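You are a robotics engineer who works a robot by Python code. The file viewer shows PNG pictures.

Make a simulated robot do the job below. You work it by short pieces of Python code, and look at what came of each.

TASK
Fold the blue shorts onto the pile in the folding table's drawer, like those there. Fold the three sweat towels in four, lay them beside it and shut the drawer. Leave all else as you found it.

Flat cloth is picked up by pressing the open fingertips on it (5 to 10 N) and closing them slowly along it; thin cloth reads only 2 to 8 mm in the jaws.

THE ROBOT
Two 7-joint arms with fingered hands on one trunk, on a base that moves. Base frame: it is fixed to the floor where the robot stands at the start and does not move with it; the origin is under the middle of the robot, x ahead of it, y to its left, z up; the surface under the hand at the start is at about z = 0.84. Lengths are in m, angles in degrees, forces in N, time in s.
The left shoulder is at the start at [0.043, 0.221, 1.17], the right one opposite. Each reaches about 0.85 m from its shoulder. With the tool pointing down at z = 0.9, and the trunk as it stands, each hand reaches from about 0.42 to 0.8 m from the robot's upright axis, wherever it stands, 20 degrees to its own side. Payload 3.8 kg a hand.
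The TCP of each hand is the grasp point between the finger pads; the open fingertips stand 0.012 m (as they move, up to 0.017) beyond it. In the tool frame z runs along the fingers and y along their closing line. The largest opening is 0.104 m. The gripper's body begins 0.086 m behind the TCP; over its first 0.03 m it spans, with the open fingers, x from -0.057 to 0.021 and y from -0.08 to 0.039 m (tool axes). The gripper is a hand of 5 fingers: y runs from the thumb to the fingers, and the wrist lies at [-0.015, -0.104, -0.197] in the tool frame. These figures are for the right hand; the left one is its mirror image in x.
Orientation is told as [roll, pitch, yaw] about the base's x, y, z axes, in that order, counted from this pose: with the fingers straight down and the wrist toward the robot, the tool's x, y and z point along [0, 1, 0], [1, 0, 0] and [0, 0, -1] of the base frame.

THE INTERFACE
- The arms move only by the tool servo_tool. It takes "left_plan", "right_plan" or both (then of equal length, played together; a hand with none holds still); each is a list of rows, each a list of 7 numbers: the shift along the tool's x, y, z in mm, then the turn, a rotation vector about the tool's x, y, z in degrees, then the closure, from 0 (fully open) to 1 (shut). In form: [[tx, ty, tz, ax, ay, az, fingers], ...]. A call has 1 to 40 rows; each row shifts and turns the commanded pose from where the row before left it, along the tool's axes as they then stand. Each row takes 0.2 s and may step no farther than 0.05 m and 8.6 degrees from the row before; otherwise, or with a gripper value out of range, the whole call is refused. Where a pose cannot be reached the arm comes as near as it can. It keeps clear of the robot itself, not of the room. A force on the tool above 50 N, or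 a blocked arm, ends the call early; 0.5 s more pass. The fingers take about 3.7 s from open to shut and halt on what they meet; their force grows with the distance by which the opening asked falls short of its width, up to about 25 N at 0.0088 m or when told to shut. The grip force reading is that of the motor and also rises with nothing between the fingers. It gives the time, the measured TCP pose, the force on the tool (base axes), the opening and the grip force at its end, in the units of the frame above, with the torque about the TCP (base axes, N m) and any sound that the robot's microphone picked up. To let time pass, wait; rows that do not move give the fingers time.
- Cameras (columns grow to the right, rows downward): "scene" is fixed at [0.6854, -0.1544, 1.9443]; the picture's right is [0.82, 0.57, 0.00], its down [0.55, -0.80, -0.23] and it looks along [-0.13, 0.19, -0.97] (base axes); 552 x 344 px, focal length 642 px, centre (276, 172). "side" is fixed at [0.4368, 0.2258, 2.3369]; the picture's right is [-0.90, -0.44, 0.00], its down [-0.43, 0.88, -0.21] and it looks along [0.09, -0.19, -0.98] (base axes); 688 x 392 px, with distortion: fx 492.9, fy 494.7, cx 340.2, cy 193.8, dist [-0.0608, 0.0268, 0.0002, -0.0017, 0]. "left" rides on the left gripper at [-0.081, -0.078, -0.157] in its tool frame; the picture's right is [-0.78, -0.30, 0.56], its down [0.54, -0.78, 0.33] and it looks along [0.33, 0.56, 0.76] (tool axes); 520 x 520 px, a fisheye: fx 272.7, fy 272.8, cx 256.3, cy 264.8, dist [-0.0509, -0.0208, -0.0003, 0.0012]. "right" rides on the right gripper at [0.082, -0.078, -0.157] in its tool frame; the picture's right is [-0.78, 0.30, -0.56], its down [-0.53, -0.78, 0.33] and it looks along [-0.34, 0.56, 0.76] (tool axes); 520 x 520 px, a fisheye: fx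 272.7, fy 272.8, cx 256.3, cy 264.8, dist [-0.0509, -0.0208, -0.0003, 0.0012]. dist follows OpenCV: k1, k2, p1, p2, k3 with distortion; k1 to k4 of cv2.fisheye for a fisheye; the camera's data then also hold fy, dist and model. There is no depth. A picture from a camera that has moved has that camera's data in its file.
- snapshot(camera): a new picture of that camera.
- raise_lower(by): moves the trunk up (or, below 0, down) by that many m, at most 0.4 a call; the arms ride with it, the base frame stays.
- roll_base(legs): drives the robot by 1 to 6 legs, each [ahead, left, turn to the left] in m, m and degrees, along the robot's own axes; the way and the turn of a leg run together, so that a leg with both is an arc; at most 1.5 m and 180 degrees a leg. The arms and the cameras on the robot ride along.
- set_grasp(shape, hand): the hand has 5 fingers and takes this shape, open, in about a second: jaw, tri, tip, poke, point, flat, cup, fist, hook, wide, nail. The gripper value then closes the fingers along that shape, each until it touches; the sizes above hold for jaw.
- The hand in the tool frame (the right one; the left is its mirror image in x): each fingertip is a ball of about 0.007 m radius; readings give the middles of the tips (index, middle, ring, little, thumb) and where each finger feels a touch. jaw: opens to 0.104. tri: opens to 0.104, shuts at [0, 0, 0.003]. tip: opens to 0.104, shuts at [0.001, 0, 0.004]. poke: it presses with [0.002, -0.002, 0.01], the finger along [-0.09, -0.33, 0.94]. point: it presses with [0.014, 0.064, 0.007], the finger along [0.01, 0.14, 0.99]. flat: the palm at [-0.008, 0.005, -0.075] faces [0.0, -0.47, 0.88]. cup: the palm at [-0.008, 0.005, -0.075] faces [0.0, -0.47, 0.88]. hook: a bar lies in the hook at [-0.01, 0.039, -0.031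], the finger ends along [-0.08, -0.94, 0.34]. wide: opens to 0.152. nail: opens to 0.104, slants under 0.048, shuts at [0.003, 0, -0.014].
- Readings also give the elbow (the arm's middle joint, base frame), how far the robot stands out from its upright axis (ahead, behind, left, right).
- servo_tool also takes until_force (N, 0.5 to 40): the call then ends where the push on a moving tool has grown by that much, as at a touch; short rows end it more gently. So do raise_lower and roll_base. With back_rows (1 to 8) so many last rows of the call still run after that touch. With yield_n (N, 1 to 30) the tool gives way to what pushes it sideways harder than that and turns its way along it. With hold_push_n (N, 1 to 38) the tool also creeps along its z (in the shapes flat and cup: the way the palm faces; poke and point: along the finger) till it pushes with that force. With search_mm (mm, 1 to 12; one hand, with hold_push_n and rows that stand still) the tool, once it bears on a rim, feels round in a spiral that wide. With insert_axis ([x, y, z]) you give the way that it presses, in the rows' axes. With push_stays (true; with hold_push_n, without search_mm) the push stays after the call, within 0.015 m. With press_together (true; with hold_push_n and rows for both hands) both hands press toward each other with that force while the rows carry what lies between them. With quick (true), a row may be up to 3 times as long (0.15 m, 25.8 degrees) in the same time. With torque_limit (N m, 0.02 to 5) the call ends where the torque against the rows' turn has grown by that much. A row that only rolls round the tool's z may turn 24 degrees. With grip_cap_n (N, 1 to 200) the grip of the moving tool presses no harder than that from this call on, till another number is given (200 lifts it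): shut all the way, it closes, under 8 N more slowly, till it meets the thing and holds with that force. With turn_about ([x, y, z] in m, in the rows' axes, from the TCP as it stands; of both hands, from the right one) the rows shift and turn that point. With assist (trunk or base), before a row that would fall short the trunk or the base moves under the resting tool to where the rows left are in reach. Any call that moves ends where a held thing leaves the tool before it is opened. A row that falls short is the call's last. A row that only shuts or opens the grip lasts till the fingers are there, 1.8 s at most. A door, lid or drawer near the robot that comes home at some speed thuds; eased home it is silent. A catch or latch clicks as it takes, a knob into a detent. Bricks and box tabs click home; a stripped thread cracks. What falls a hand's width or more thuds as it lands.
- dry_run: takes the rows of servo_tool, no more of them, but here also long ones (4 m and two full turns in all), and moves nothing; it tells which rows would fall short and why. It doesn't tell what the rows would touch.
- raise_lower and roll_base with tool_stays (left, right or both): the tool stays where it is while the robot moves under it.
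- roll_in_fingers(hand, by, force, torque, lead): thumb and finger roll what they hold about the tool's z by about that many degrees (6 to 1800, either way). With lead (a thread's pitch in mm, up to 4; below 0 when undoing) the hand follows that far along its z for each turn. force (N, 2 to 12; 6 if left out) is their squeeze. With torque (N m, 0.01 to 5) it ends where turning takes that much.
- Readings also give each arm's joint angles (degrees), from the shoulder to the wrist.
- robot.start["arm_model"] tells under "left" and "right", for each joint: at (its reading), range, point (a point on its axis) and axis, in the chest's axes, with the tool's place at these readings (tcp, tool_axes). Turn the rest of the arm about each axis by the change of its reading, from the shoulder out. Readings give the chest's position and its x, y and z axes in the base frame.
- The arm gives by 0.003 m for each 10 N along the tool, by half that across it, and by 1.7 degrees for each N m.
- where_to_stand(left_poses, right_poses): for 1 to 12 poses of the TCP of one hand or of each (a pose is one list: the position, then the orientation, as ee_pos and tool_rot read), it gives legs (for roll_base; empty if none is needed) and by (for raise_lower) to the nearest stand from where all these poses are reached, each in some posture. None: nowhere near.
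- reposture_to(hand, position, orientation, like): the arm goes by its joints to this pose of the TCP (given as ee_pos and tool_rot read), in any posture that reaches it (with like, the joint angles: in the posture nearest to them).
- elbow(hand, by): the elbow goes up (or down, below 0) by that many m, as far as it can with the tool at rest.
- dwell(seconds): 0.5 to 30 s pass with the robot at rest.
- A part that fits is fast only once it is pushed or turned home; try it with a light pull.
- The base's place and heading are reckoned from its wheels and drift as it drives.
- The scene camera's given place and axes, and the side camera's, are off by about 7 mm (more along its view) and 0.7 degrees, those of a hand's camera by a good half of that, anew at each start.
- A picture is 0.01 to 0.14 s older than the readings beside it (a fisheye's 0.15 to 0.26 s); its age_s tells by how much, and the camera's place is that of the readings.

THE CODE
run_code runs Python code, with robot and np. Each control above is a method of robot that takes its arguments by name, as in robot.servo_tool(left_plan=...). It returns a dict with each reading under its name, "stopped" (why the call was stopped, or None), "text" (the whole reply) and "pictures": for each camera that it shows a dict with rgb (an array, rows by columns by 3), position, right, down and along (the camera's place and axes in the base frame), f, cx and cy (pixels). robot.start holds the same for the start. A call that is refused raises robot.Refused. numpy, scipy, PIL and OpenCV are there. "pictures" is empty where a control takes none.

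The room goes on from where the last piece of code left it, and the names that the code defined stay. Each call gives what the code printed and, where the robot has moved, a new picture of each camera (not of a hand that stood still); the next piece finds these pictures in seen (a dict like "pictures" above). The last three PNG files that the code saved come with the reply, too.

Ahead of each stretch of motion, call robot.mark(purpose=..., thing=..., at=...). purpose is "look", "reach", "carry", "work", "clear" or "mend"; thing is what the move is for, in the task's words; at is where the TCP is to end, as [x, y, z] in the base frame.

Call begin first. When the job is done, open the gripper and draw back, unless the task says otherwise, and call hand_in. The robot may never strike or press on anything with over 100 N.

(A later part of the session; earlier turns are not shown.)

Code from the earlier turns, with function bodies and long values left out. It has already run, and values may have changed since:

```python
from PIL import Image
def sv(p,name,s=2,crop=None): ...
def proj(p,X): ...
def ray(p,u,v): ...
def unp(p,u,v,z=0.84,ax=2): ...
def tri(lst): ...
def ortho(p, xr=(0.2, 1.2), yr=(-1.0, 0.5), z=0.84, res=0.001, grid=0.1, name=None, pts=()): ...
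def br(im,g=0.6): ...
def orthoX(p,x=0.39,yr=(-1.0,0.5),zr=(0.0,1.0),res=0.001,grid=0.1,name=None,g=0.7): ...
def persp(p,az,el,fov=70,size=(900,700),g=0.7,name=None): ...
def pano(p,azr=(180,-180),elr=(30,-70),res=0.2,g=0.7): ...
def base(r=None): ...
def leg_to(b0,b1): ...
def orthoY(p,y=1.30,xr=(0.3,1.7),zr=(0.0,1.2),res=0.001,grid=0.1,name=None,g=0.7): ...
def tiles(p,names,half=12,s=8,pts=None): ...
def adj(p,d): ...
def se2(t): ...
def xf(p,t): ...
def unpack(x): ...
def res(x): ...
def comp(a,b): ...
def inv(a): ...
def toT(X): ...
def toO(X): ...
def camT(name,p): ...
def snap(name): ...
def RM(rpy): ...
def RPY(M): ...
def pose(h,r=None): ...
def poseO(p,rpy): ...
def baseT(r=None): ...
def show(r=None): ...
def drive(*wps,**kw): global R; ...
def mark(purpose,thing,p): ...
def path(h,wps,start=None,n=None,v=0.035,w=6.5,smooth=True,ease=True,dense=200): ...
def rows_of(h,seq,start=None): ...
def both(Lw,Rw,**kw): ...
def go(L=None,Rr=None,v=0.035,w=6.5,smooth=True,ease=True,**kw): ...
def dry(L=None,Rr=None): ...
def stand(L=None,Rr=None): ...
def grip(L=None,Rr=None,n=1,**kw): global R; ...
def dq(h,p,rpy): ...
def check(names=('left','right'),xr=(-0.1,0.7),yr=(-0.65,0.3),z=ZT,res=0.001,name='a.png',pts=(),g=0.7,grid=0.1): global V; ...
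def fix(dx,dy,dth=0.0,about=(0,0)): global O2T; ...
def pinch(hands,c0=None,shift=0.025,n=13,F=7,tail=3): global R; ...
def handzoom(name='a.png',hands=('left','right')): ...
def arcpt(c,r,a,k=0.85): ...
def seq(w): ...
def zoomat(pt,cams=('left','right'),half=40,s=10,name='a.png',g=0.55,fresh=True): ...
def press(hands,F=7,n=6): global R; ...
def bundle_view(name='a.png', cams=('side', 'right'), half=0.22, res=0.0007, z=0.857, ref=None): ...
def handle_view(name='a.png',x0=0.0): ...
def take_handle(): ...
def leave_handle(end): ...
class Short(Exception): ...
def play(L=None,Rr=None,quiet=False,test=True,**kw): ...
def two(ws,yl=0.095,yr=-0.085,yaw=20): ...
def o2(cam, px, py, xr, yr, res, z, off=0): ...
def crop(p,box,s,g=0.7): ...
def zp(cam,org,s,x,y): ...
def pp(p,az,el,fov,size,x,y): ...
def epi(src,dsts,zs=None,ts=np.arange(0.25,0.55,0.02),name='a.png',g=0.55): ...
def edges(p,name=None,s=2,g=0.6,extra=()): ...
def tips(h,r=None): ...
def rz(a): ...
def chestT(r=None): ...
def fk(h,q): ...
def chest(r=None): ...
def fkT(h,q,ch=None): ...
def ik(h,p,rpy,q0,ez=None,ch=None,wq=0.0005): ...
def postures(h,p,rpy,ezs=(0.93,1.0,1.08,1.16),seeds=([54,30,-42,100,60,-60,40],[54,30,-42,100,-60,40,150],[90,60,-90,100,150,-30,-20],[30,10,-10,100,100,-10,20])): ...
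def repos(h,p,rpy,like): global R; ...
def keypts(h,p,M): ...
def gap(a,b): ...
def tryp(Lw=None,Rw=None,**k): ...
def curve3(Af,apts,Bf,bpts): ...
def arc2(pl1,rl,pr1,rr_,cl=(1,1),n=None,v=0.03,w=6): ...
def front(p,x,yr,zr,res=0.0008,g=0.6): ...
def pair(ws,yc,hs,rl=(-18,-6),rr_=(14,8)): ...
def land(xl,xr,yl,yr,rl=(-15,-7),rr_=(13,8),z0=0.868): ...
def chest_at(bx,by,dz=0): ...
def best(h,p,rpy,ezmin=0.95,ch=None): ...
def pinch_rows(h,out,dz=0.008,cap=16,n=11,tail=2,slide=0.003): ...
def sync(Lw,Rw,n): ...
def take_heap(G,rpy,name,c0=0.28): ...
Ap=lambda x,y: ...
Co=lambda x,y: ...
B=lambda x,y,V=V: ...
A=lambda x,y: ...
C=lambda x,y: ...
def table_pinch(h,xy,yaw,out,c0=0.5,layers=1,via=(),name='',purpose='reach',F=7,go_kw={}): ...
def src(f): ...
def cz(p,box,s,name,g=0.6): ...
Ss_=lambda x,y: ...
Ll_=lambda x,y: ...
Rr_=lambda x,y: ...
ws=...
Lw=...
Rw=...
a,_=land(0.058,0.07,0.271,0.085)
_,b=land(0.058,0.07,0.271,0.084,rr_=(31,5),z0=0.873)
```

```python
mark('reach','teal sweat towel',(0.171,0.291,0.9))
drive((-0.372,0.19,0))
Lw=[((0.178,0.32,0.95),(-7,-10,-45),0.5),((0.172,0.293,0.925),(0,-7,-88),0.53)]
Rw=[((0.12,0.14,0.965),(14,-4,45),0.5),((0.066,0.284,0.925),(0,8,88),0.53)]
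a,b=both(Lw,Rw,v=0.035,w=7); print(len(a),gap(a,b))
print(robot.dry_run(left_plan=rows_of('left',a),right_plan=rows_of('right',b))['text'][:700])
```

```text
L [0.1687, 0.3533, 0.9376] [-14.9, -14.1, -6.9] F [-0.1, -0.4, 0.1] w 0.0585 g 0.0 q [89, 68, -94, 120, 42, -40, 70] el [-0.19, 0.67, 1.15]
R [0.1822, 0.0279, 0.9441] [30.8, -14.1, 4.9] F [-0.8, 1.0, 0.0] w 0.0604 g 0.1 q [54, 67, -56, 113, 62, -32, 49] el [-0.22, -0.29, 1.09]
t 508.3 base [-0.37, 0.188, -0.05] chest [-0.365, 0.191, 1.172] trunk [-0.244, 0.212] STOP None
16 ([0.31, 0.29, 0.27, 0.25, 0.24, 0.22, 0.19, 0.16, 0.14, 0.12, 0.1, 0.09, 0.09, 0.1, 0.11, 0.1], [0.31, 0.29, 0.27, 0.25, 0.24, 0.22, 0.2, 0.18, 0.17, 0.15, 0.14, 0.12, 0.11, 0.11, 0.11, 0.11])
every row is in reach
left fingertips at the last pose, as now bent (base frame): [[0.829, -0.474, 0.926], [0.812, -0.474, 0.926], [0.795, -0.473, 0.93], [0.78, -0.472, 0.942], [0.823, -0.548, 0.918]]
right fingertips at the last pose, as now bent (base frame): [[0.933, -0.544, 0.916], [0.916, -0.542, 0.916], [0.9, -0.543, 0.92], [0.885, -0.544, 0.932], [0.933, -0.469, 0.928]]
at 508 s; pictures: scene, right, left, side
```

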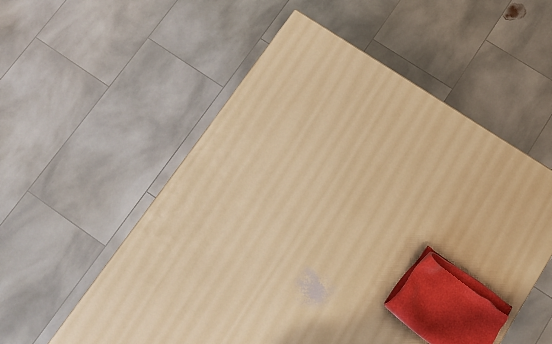

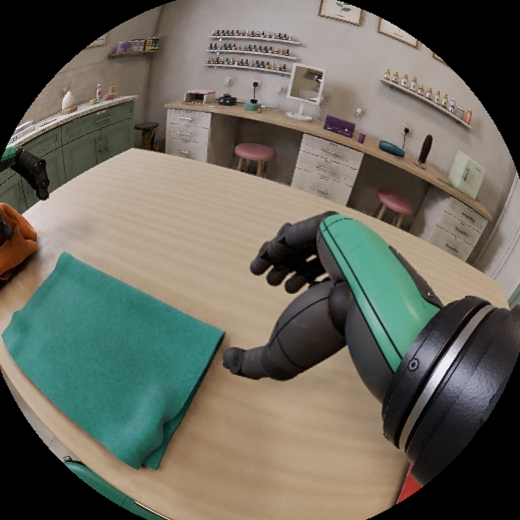

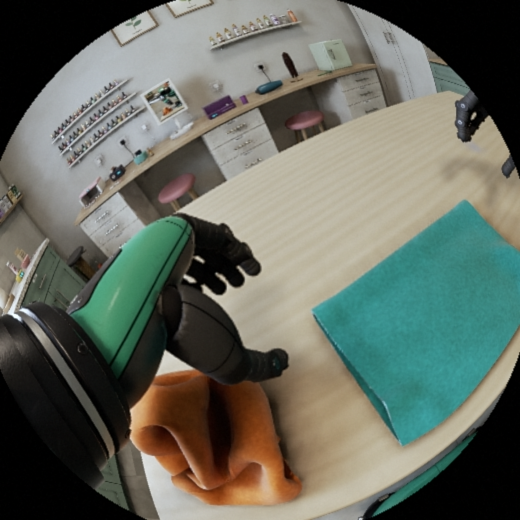

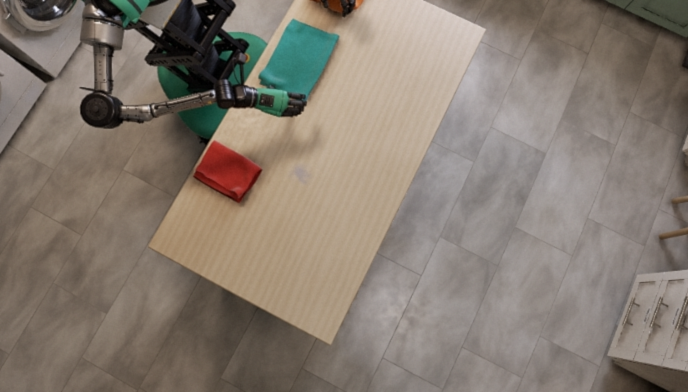

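```python
Lw=[((0.178,0.315,0.95),(-4,-9,-62),0.5),((0.173,0.296,0.93),(0,-7,-88),0.53),((0.172,0.293,0.905),(0,-7,-88),0.53)]
Rw=[((0.135,0.11,0.962),(17,-5,38),0.48),((0.082,0.225,0.95),(4,4,74),0.52),((0.066,0.284,0.905),(0,8,88),0.53)]
a,b=sync(Lw,Rw,22); print(gap(a,b))
play(a,b)
check(('left','right'),xr=(-0.03,0.27),yr=(0.02,0.42),z=0.850,res=0.00045,grid=0.05)
```

```text
([0.32, 0.3, 0.29, 0.28, 0.26, 0.24, 0.22, 0.19, 0.17, 0.14, 0.11, 0.09, 0.08, 0.08, 0.08, 0.09, 0.09, 0.1, 0.11, 0.1, 0.1, 0.1], [0.32, 0.3, 0.29, 0.28, 0.26, 0.24, 0.23, 0.21, 0.19, 0.17, 0.15, 0.14, 0.12, 0.12, 0.11, 0.11, 0.11, 0.11, 0.11, 0.11, 0.11, 0.11])
L [0.1713, 0.2932, 0.9055] [-0.2, -7.1, -88.0] F [0.2, -0.4, 0.0] w 0.049 g 0.1 q [86, 43, -87, 79, 122, -60, -64] el [-0.1, 0.59, 1.13]
R [0.0646, 0.2838, 0.9058] [0.2, 8.1, 88.0] F [-0.1, -0.4, 0.1] w 0.0494 g 0.0 q [77, 18, -75, 92, 80, -71, -18] el [-0.06, -0.09, 1.08]
t 513.1 base [-0.37, 0.188, -0.05] chest [-0.367, 0.191, 1.172] trunk [-0.244, 0.212] STOP None
  >> left joints allow a turn about the tool's z of: [110.0, -100.0] | right joints allow a turn about the tool's z of: [170.0, -80.0]
at 513 s; pictures: scene, right, left, side, a.png
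```

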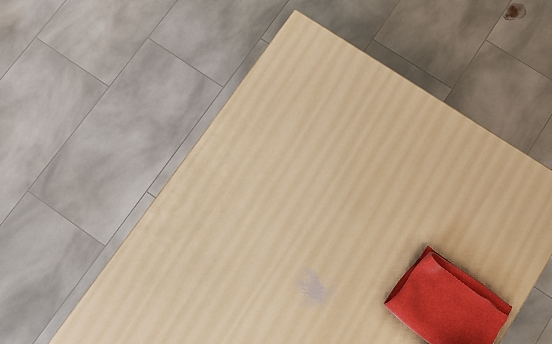

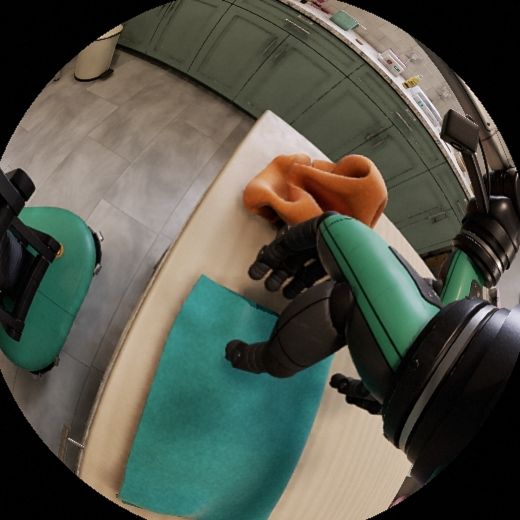

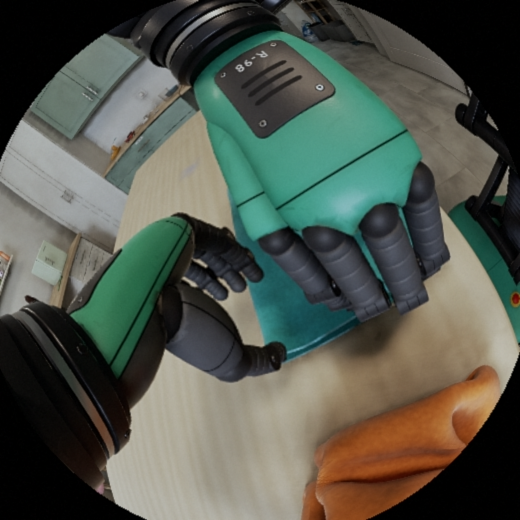

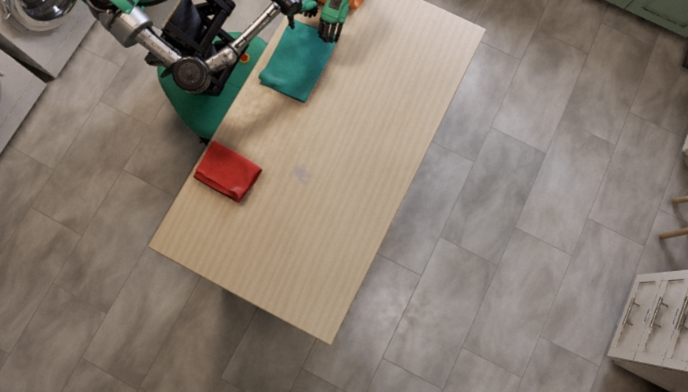

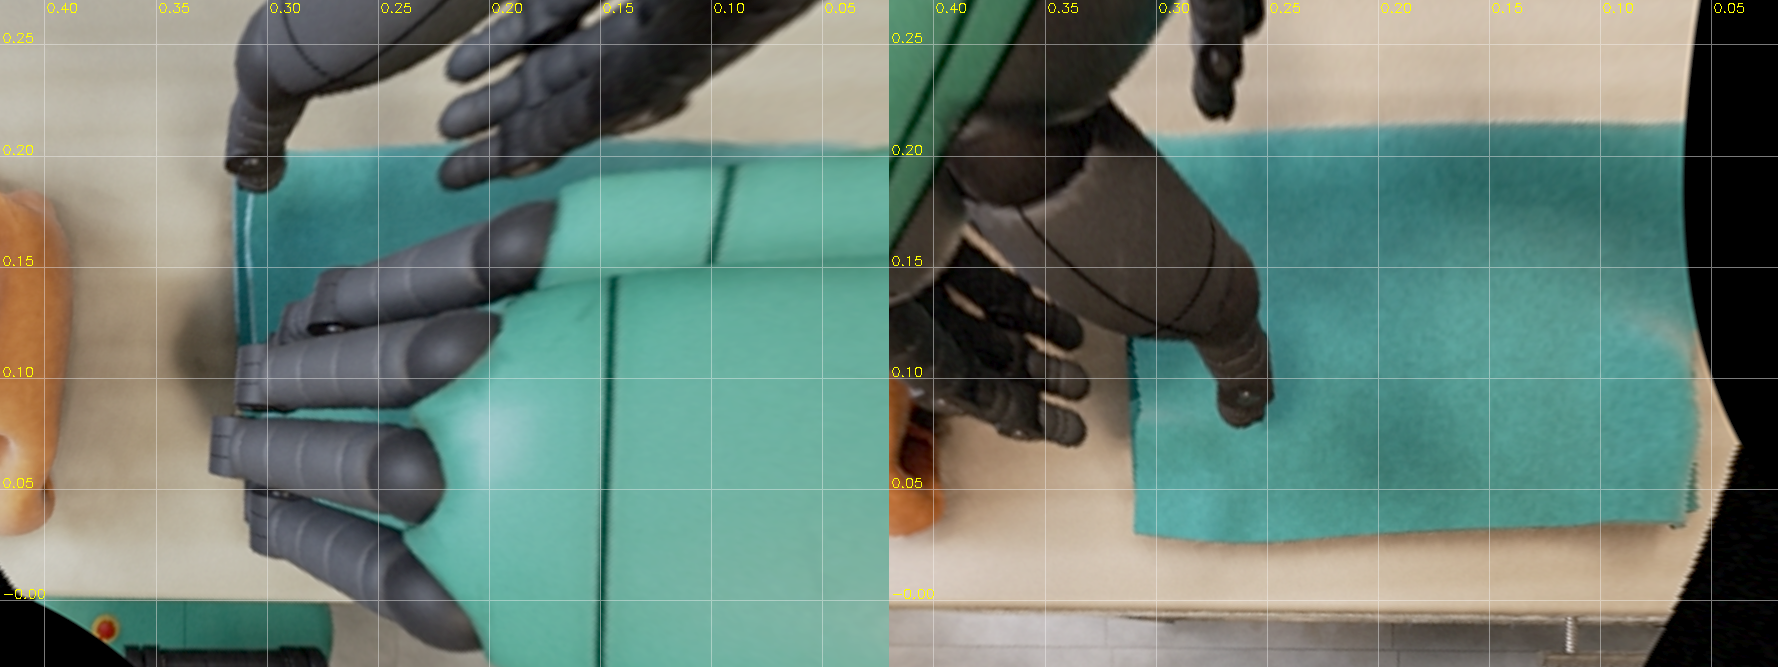

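```python
mark('reach','teal sweat towel',(0.066,0.293,0.861))
go([((0.171,0.295,0.861),(0,-6,-88),0.53)],[((0.066,0.293,0.864),(0,8,88),0.53)],v=0.018,quiet=True)
press(['left','right'],F=8,n=4)
a=pinch_rows('left',-1,dz=0.007,cap=12,slide=0.004); b=pinch_rows('right',+1,dz=0.008,cap=16)
play(a,b,hold_push_n=8,test=False)
V={n:snap(n) for n in ['left','right']}; handzoom('a.png')
```

```text
L [0.171, 0.294, 0.8556] [0.5, -5.9, -88.0] F [-0.1, 0.9, 9.2] w 0.049 g 0.1 q [81, 41, -88, 76, 120, -57, -68] el [-0.1, 0.58, 1.1]
R [0.0654, 0.2937, 0.8604] [-0.2, 7.0, 87.8] F [0.8, 0.6, 7.9] w 0.049 g 0.0 q [74, 16, -79, 89, 77, -65, -20] el [-0.06, -0.08, 1.06]
t 515.7 base [-0.37, 0.188, -0.05] chest [-0.368, 0.191, 1.172] trunk [-0.244, 0.212] STOP None
  >> left_mean force: [-0.21, -0.29, 5.07] | left_touch: [-, -, -, -, [-0.0047, -0.0356, 0.0108]] | right_mean force: [-0.56, -0.72, 5.78] | right_touch: [[0.0108, 0.0326, 0.0121], [-0.0068, 0.0298, 0.0129], -, -, -] | left joints allow a turn about the tool's z of: [110.0, -40.0] | right joints allow a turn about the tool's z of: [160.0, -80.0]
L [0.1707, 0.2772, 0.8548] [0.5, -12.0, -88.1] F [-1.6, 0.0, 7.9] w 0.008 g 24.4 q [77, 41, -84, 75, 124, -56, -72] el [-0.1, 0.58, 1.09]
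R [0.0644, 0.2766, 0.8591] [-0.3, 16.4, 87.9] F [-0.2, 1.6, 8.6] w 0.0099 g 25.1 q [77, 14, -81, 87, 76, -73, -17] el [-0.05, -0.07, 1.07]
t 518.8 base [-0.37, 0.188, -0.05] chest [-0.369, 0.191, 1.172] trunk [-0.244, 0.212] STOP None
  >> left_mean force: [0.98, -1.44, 7.97] | right_mean force: [-0.42, -1.6, 8.69] | right_touch: [[0.009, 0.0127, 0.0117], -, -, -, -] | left joints allow a turn about the tool's z of: [100.0, -30.0] | right joints allow a turn about the tool's z of: [140.0, -70.0]
at 519 s; pictures: scene, right, left, side, a.png
```

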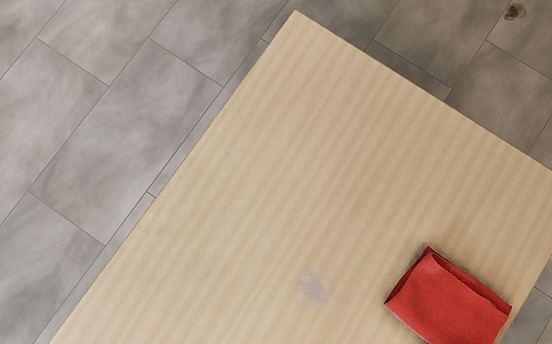

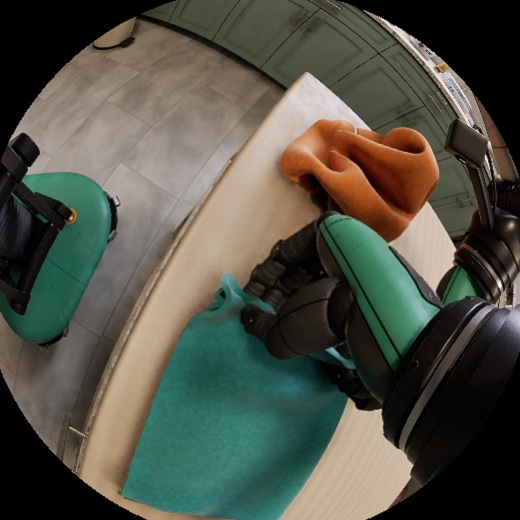

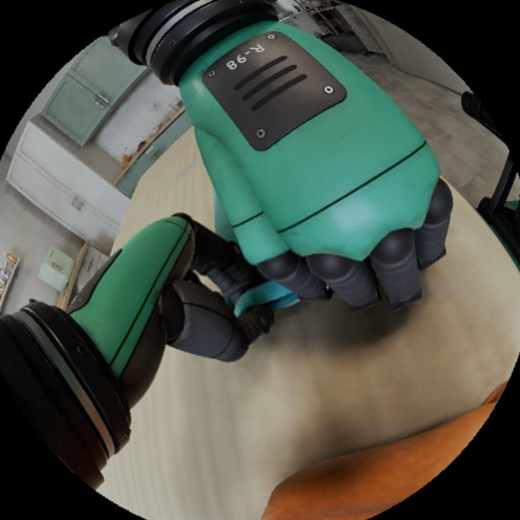

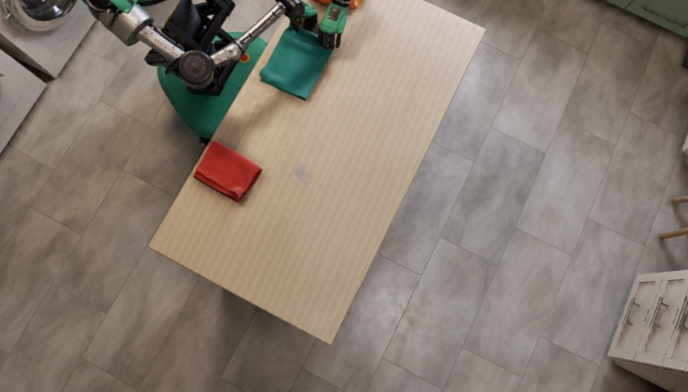

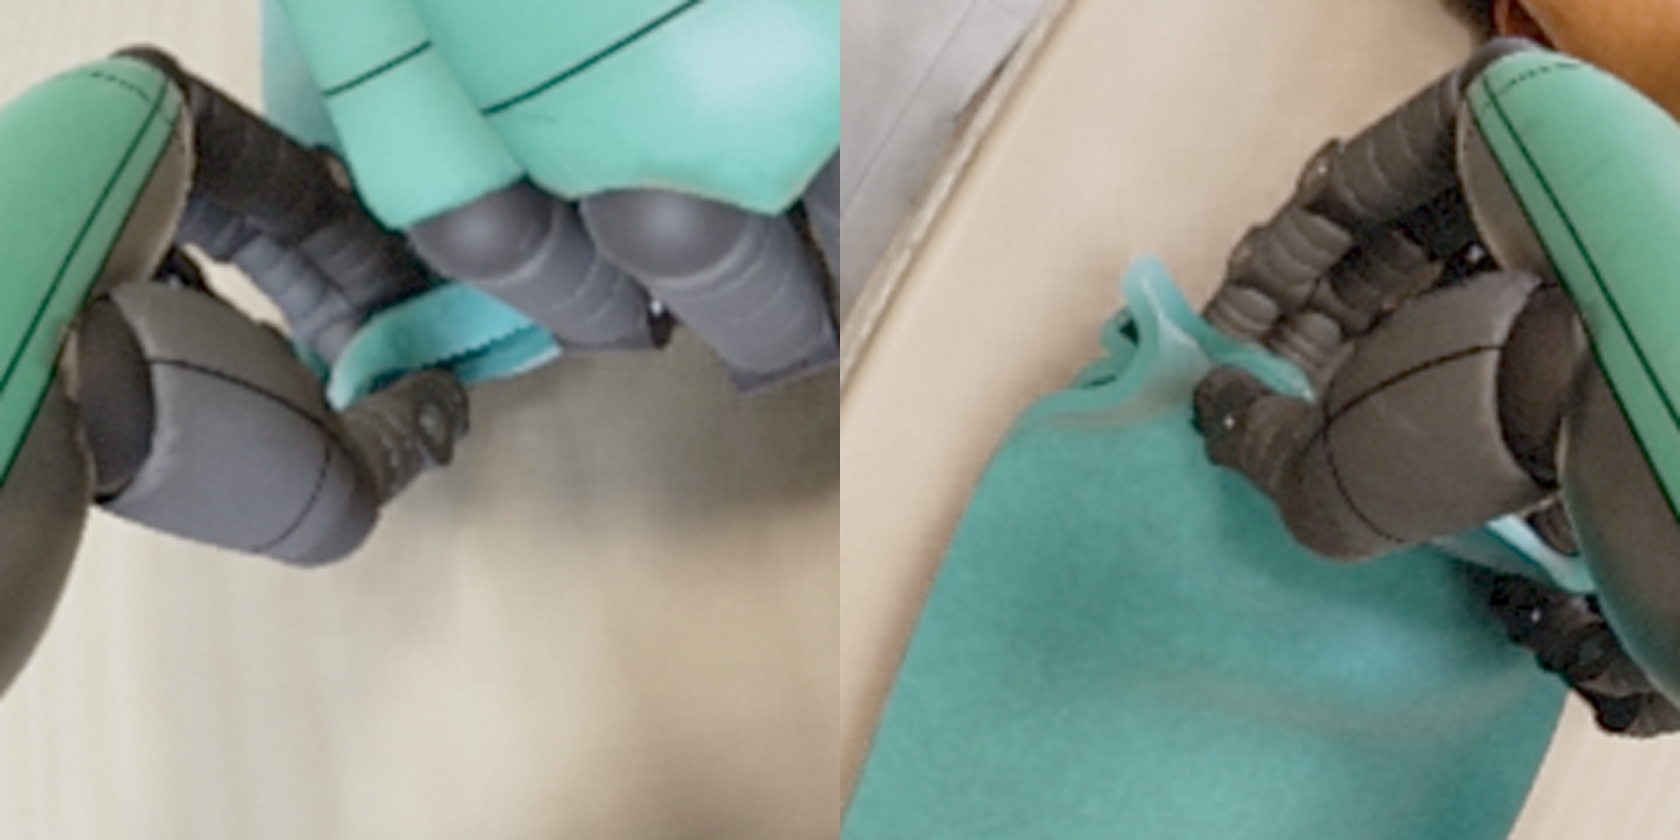

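```python
ys=[(0.272,0.882,-11,14),(0.243,0.918,-7,6),(0.19,0.935,0,-7),(0.135,0.922,8,-21),(0.098,0.897,13,-30)]
Lw=[((0.171+0.035*(0.277-y),y+0.001,z),(0,pl,-88),1) for y,z,pl,pr in ys]
Rw=[((0.0645+0.035*(0.277-y),y-0.002,z+0.003),(0,pr,88),1) for y,z,pl,pr in ys]
a,b=sync(Lw,Rw,18); print(gap(a,b))
mark('work','teal sweat towel',Rw[-1][0]); play(a,b)
check(('left','right','side'),xr=(-0.03,0.27),yr=(-0.02,0.28),z=0.850,res=0.0005,grid=0.05); handzoom('b.png')
```

```text
([0.1, 0.1, 0.1, 0.1, 0.1, 0.1, 0.1, 0.1, 0.1, 0.1, 0.1, 0.1, 0.1, 0.1, 0.11, 0.11, 0.11, 0.11], [0.11, 0.11, 0.11, 0.11, 0.11, 0.11, 0.11, 0.11, 0.11, 0.11, 0.11, 0.11, 0.11, 0.11, 0.11, 0.11, 0.11, 0.11])
L [0.1775, 0.0986, 0.8926] [-0.5, 13.0, -88.2] F [-1.6, -0.3, 0.1] w 0.0019 g 24.8 q [94, 2, -96, 53, 108, -64, -41] el [-0.03, 0.39, 1.15]
R [0.0718, 0.0941, 0.8975] [-0.1, -29.4, 88.0] F [1.1, 1.2, -0.2] w 0.0061 g 24.9 q [44, 56, -48, 102, 124, -56, -74] el [-0.2, -0.26, 1.03]
t 522.9 base [-0.37, 0.188, -0.05] chest [-0.366, 0.191, 1.171] trunk [-0.244, 0.212] STOP None
  >> left joints allow a turn about the tool's z of: [20.0, -130.0] | right joints allow a turn about the tool's z of: [40.0, -130.0]
at 525 s; pictures: scene, right, left, side, a.png, b.png
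```

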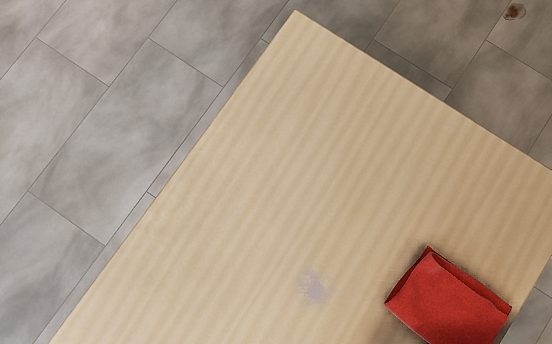

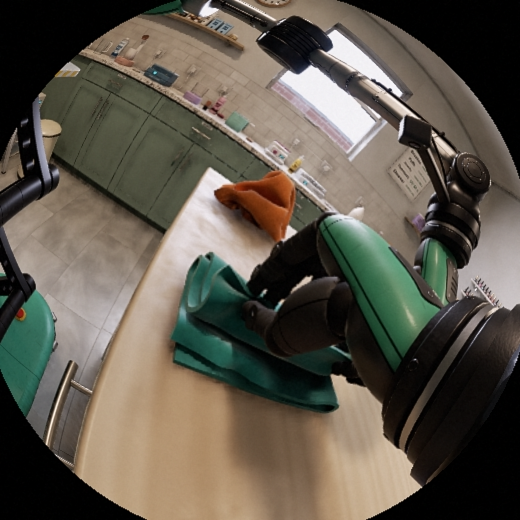

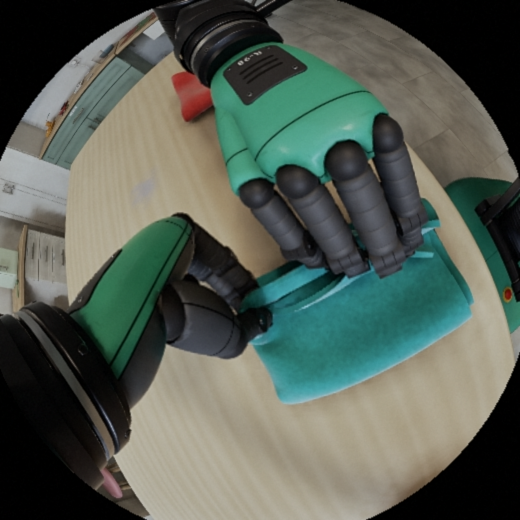

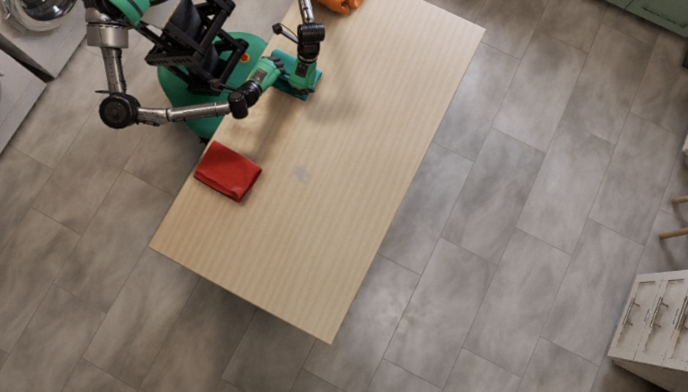

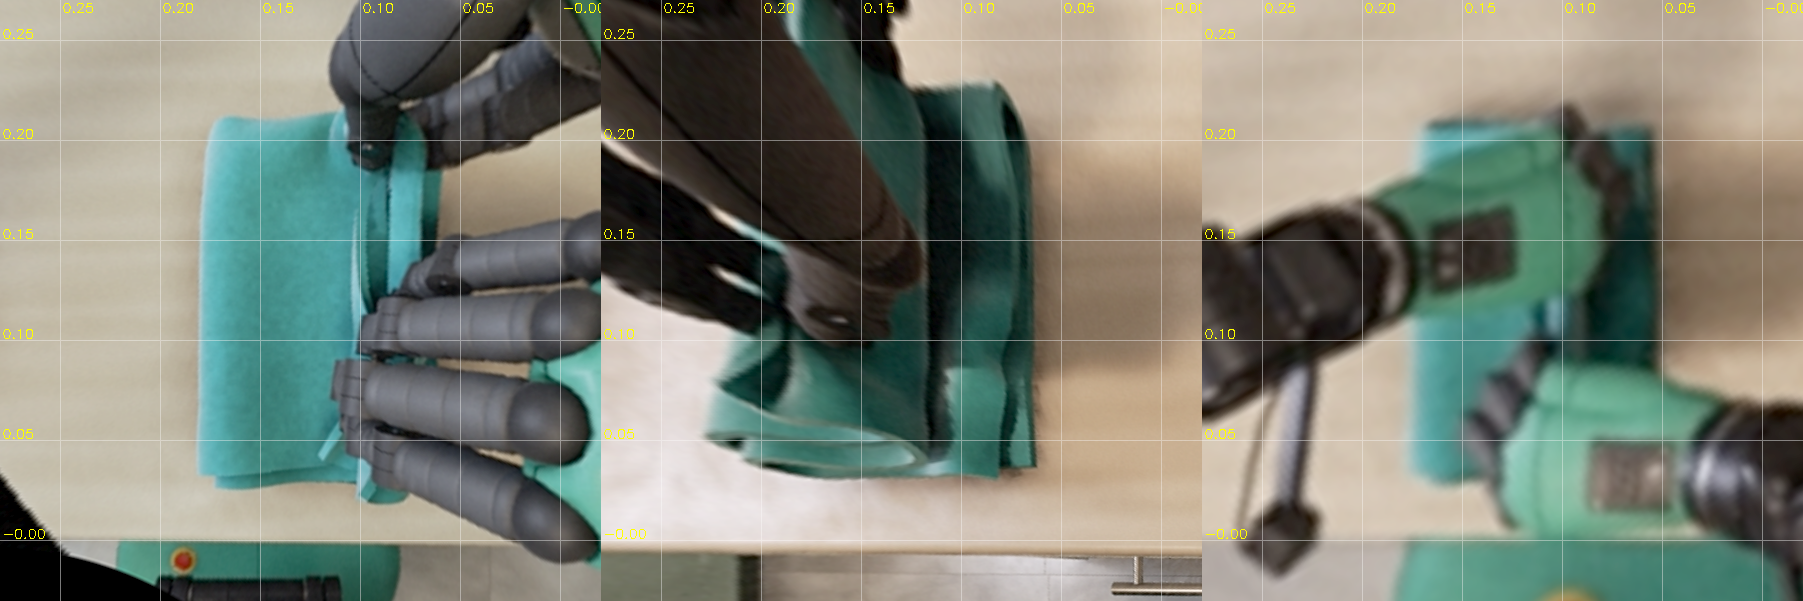

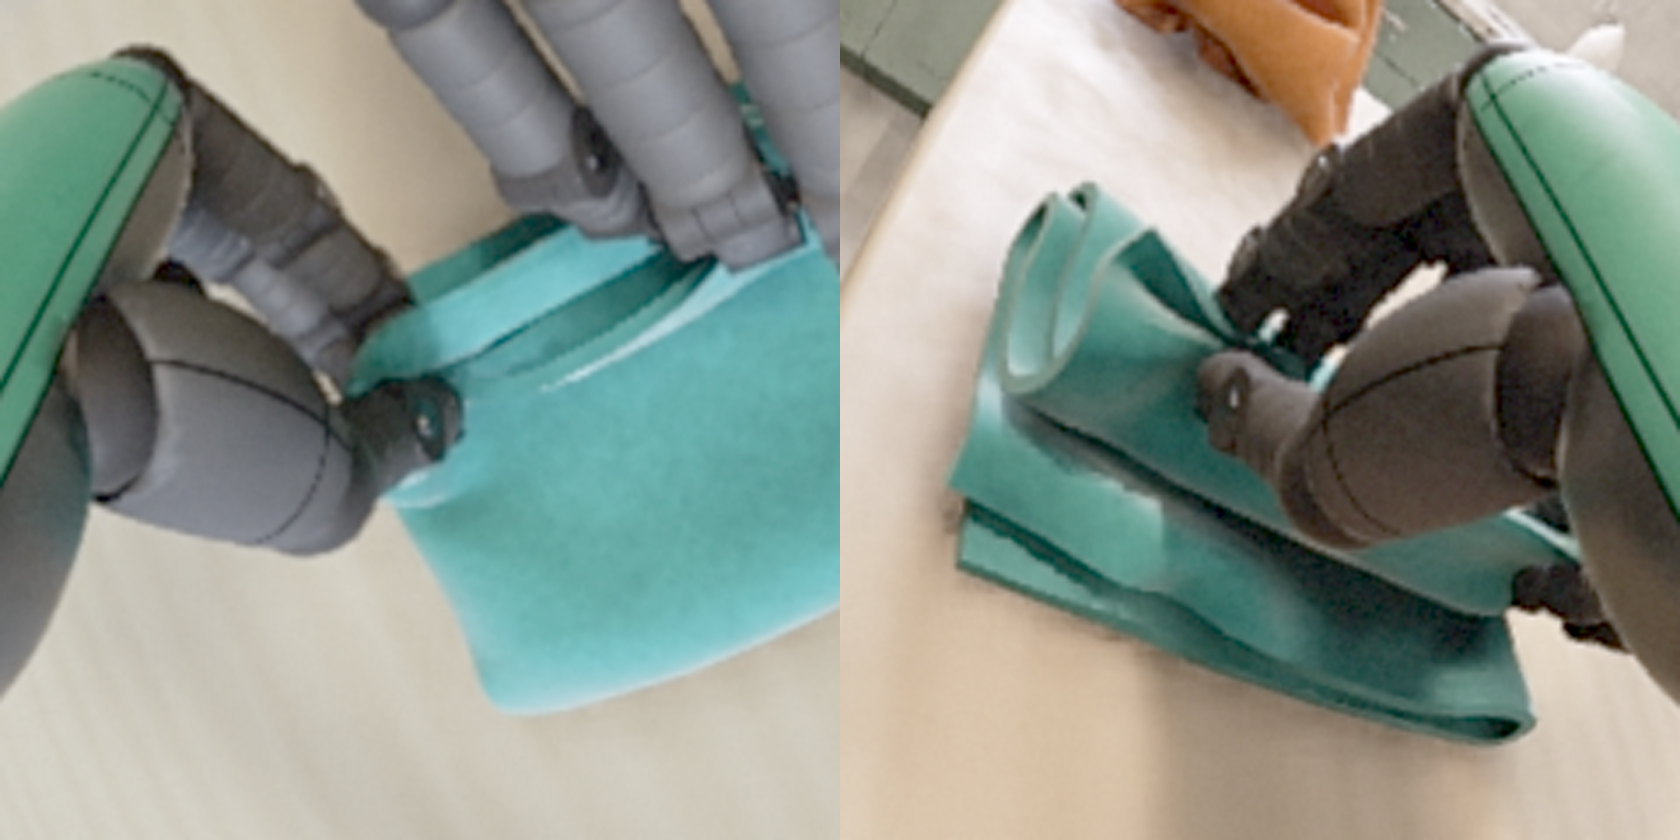

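```python
def land2(y0,sg,xl,xr,z0=0.877):
    # sg=-1: moving toward -y (right thumb leads); y0 = far edge
    Wp=[(0.027,0.008,16,-34,1),(0.018,0.002,18,-36,1),(0.014,0,17,-34,0.93),(0.009,0,15,-30,0.86),(0.002,0,12,-25,0.79),(-0.007,0,9,-20,0.72),(-0.018,0,6,-15,0.66),(-0.03,0.001,3,-11,0.61),(-0.042,0.005,1,-8,0.57),(-0.052,0.018,0,-6,0.53),(-0.057,0.043,0,-5,0.5),(-0.058,0.07,0,-5,0.48)]
    L=[((xl,y0+d+0.003,z0-0.002+dz),(0,pl,-88),c) for d,dz,pl,pr,c in Wp]; Rr=[((xr,y0+d,z0+0.001+dz),(0,pr,88),c) for d,dz,pl,pr,c in Wp]
    return seq(L),seq(Rr)
a,b=land2(0.056,-1,0.178,0.072)
mark('clear','teal sweat towel',b[-1][0]); play(a,b)
check(('left','right','side'),xr=(-0.03,0.27),yr=(-0.02,0.28),z=0.858,res=0.0005,grid=0.05)
zoomat((0.12,0.12,0.855),cams=(V['left'],V['right']),half=110,s=4,name='b.png')
```

```text
L [0.1788, 0.0011, 0.9447] [0.3, 0.0, -87.9] F [0.4, -0.3, 0.1] w 0.0524 g 0.2 q [92, -9, -86, 42, 108, -61, -44] el [-0.04, 0.34, 1.15]
R [0.0711, -0.0014, 0.9481] [0.2, -5.2, 87.8] F [-0.3, 0.4, -0.1] w 0.0528 g 0.1 q [60, 65, -51, 106, 111, -73, -56] el [-0.2, -0.29, 1.1]
t 527.6 base [-0.37, 0.188, -0.05] chest [-0.367, 0.191, 1.173] trunk [-0.244, 0.212] STOP None
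  >> left joints allow a turn about the tool's z of: [10.0, -100.0] | right joints allow a turn about the tool's z of: [200.0, -100.0]
at 528 s; pictures: scene, right, left, side, a.png, b.png
```

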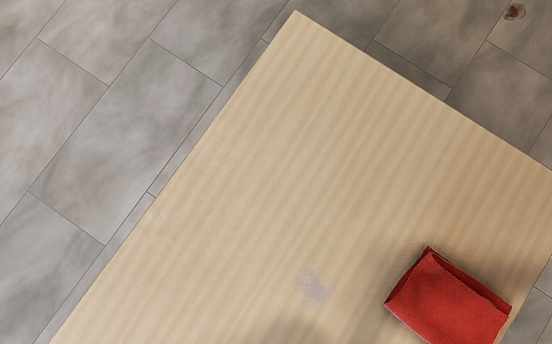

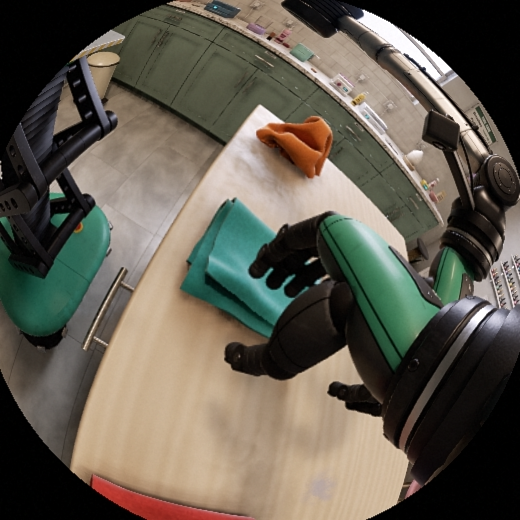

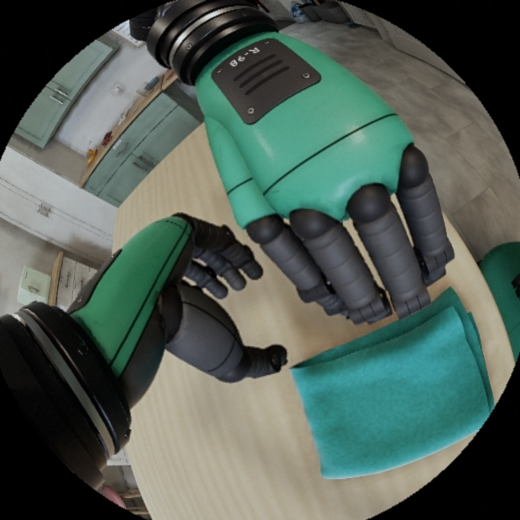

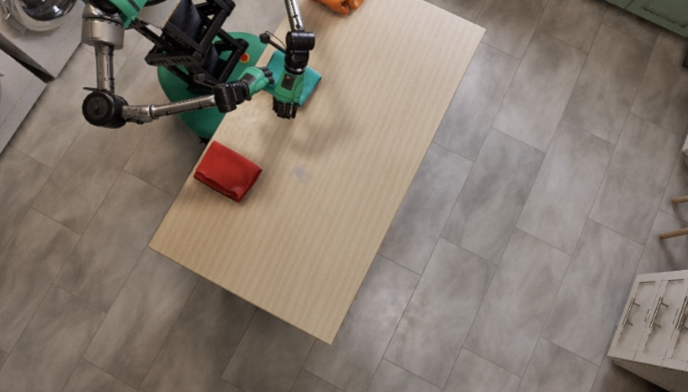

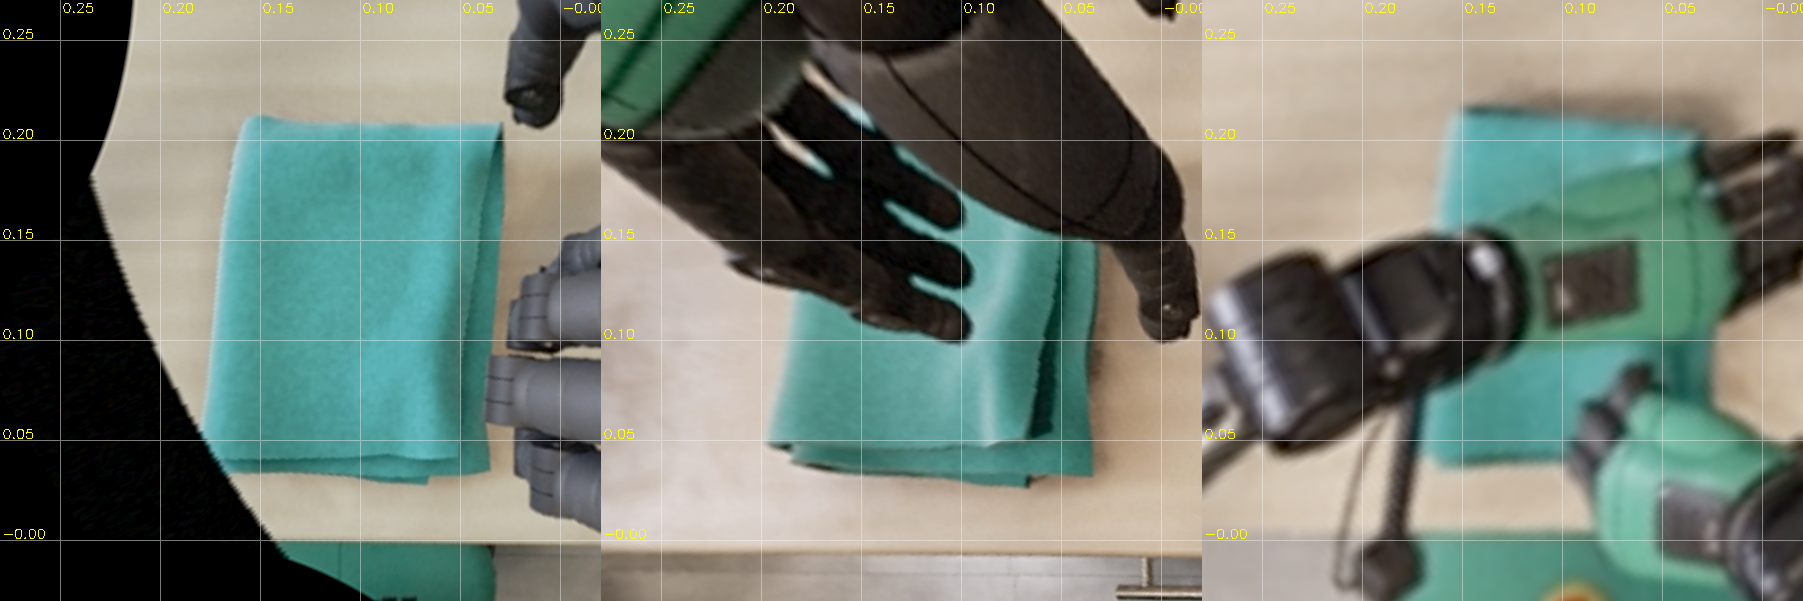

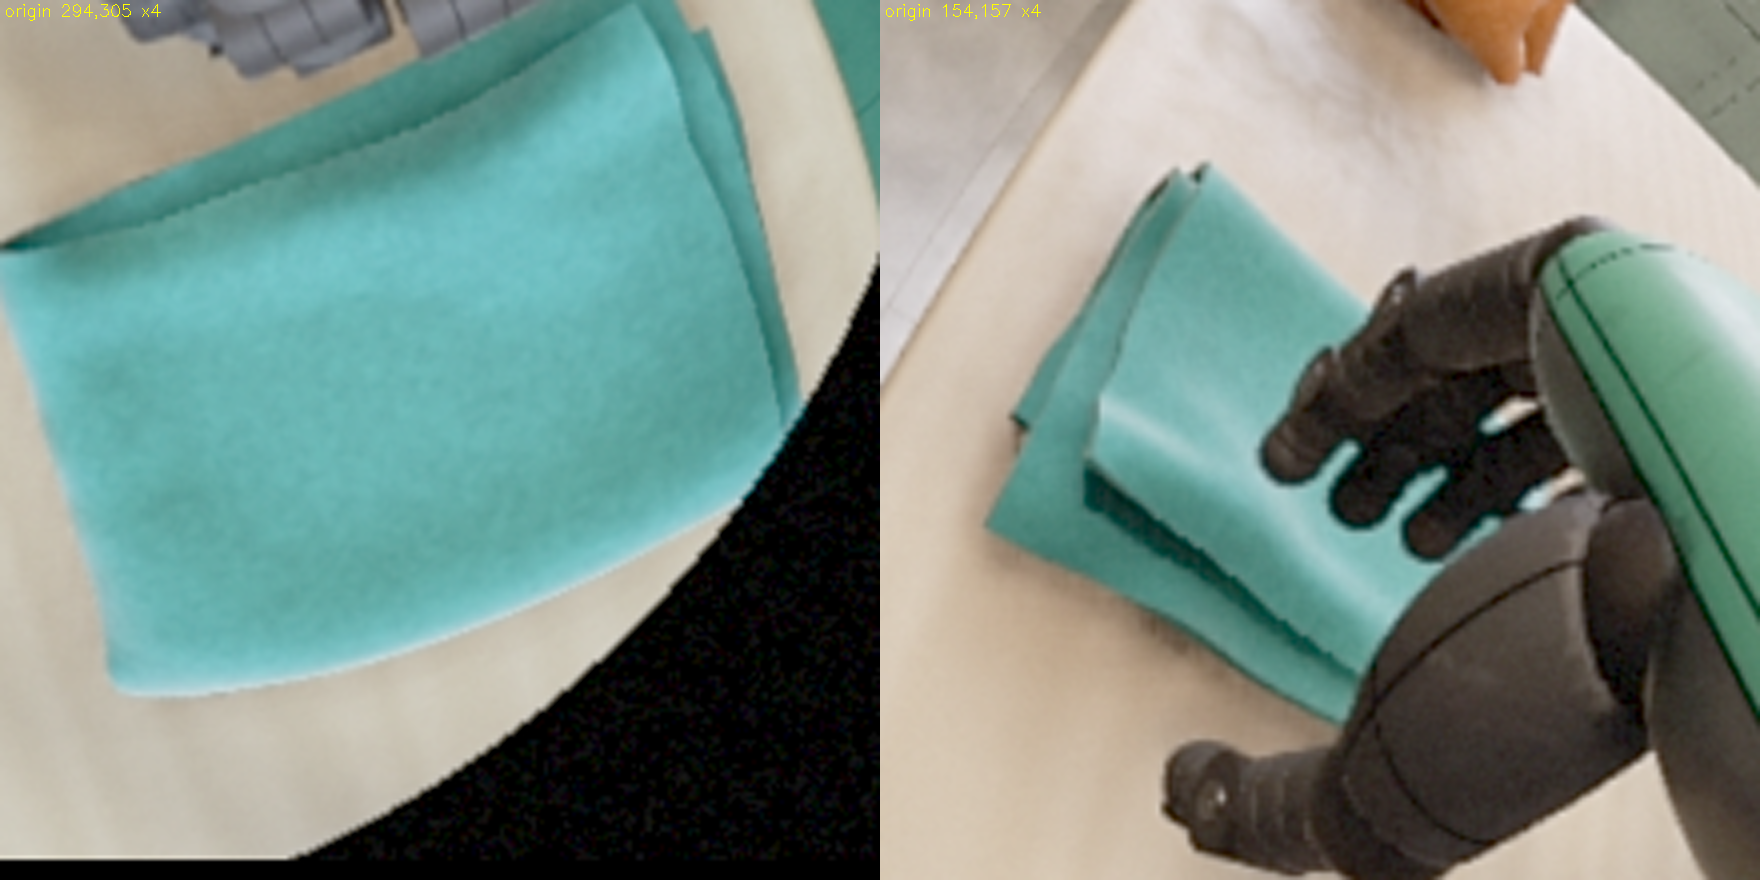

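```python
mark('reach','orange sweat towel',(0.2,0.53,1.0))
drive((-0.37,0.40,0))
Lw=[((0.21,0.36,1.0),(-4,0,-55),0.45),((0.215,0.545,1.0),(-8,0,-30),0.4)]
Rw=[((0.10,0.235,0.985),(4,-5,65),0.45),((0.16,0.31,0.985),(8,-5,40),0.45)]
a,b=sync(Lw,Rw,14); print(gap(a,b)); play(a,b)
V={n:snap(n) for n in ['left','right','side']}
zoomat((0.125,0.465,0.87),cams=(V['left'],V['right']),half=110,s=4,name='a.png')
im=br(ortho(V['side'],xr=(-0.05,0.3),yr=(-0.4,0.3),z=0.858,res=0.0006,grid=0.05)); Image.fromarray(im).save('b.png')
```

```text
L [0.1808, 0.218, 0.9444] [0.3, 0.0, -87.9] F [0.5, -0.3, -0.1] w 0.0524 g 0.1 q [92, -9, -86, 42, 108, -61, -44] el [-0.04, 0.56, 1.15]
R [0.0734, 0.2152, 0.948] [0.2, -5.3, 87.9] F [-0.3, -0.0, -0.2] w 0.0532 g 0.1 q [60, 65, -51, 106, 111, -73, -56] el [-0.2, -0.07, 1.1]
t 529.9 base [-0.371, 0.407, 0.05] chest [-0.365, 0.406, 1.173] trunk [-0.245, 0.212] STOP None
([0.11, 0.11, 0.12, 0.12, 0.13, 0.13, 0.14, 0.16, 0.17, 0.18, 0.2, 0.21, 0.22, 0.23], [0.11, 0.12, 0.12, 0.13, 0.14, 0.15, 0.17, 0.18, 0.19, 0.2, 0.22, 0.23, 0.23, 0.24])
L [0.2147, 0.5459, 0.9995] [-8.0, 0.2, -30.2] F [0.4, -0.4, -0.1] w 0.0619 g 0.0 q [103, 50, -94, 92, 93, -53, 15] el [-0.12, 0.83, 1.19]
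R [0.1601, 0.311, 0.9852] [7.9, -4.7, 40.1] F [-0.0, 0.3, -0.2] w 0.0559 g 0.1 q [70, 50, -57, 106, 77, -63, 12] el [-0.13, -0.02, 1.09]
t 533.1 base [-0.371, 0.407, 0.05] chest [-0.365, 0.408, 1.173] trunk [-0.245, 0.212] STOP None
  >> left joints allow a turn about the tool's z of: [90.0, -150.0] | right joints allow a turn about the tool's z of: [170.0, -160.0]
at 533 s; pictures: scene, right, left, side, a.png, b.png
```

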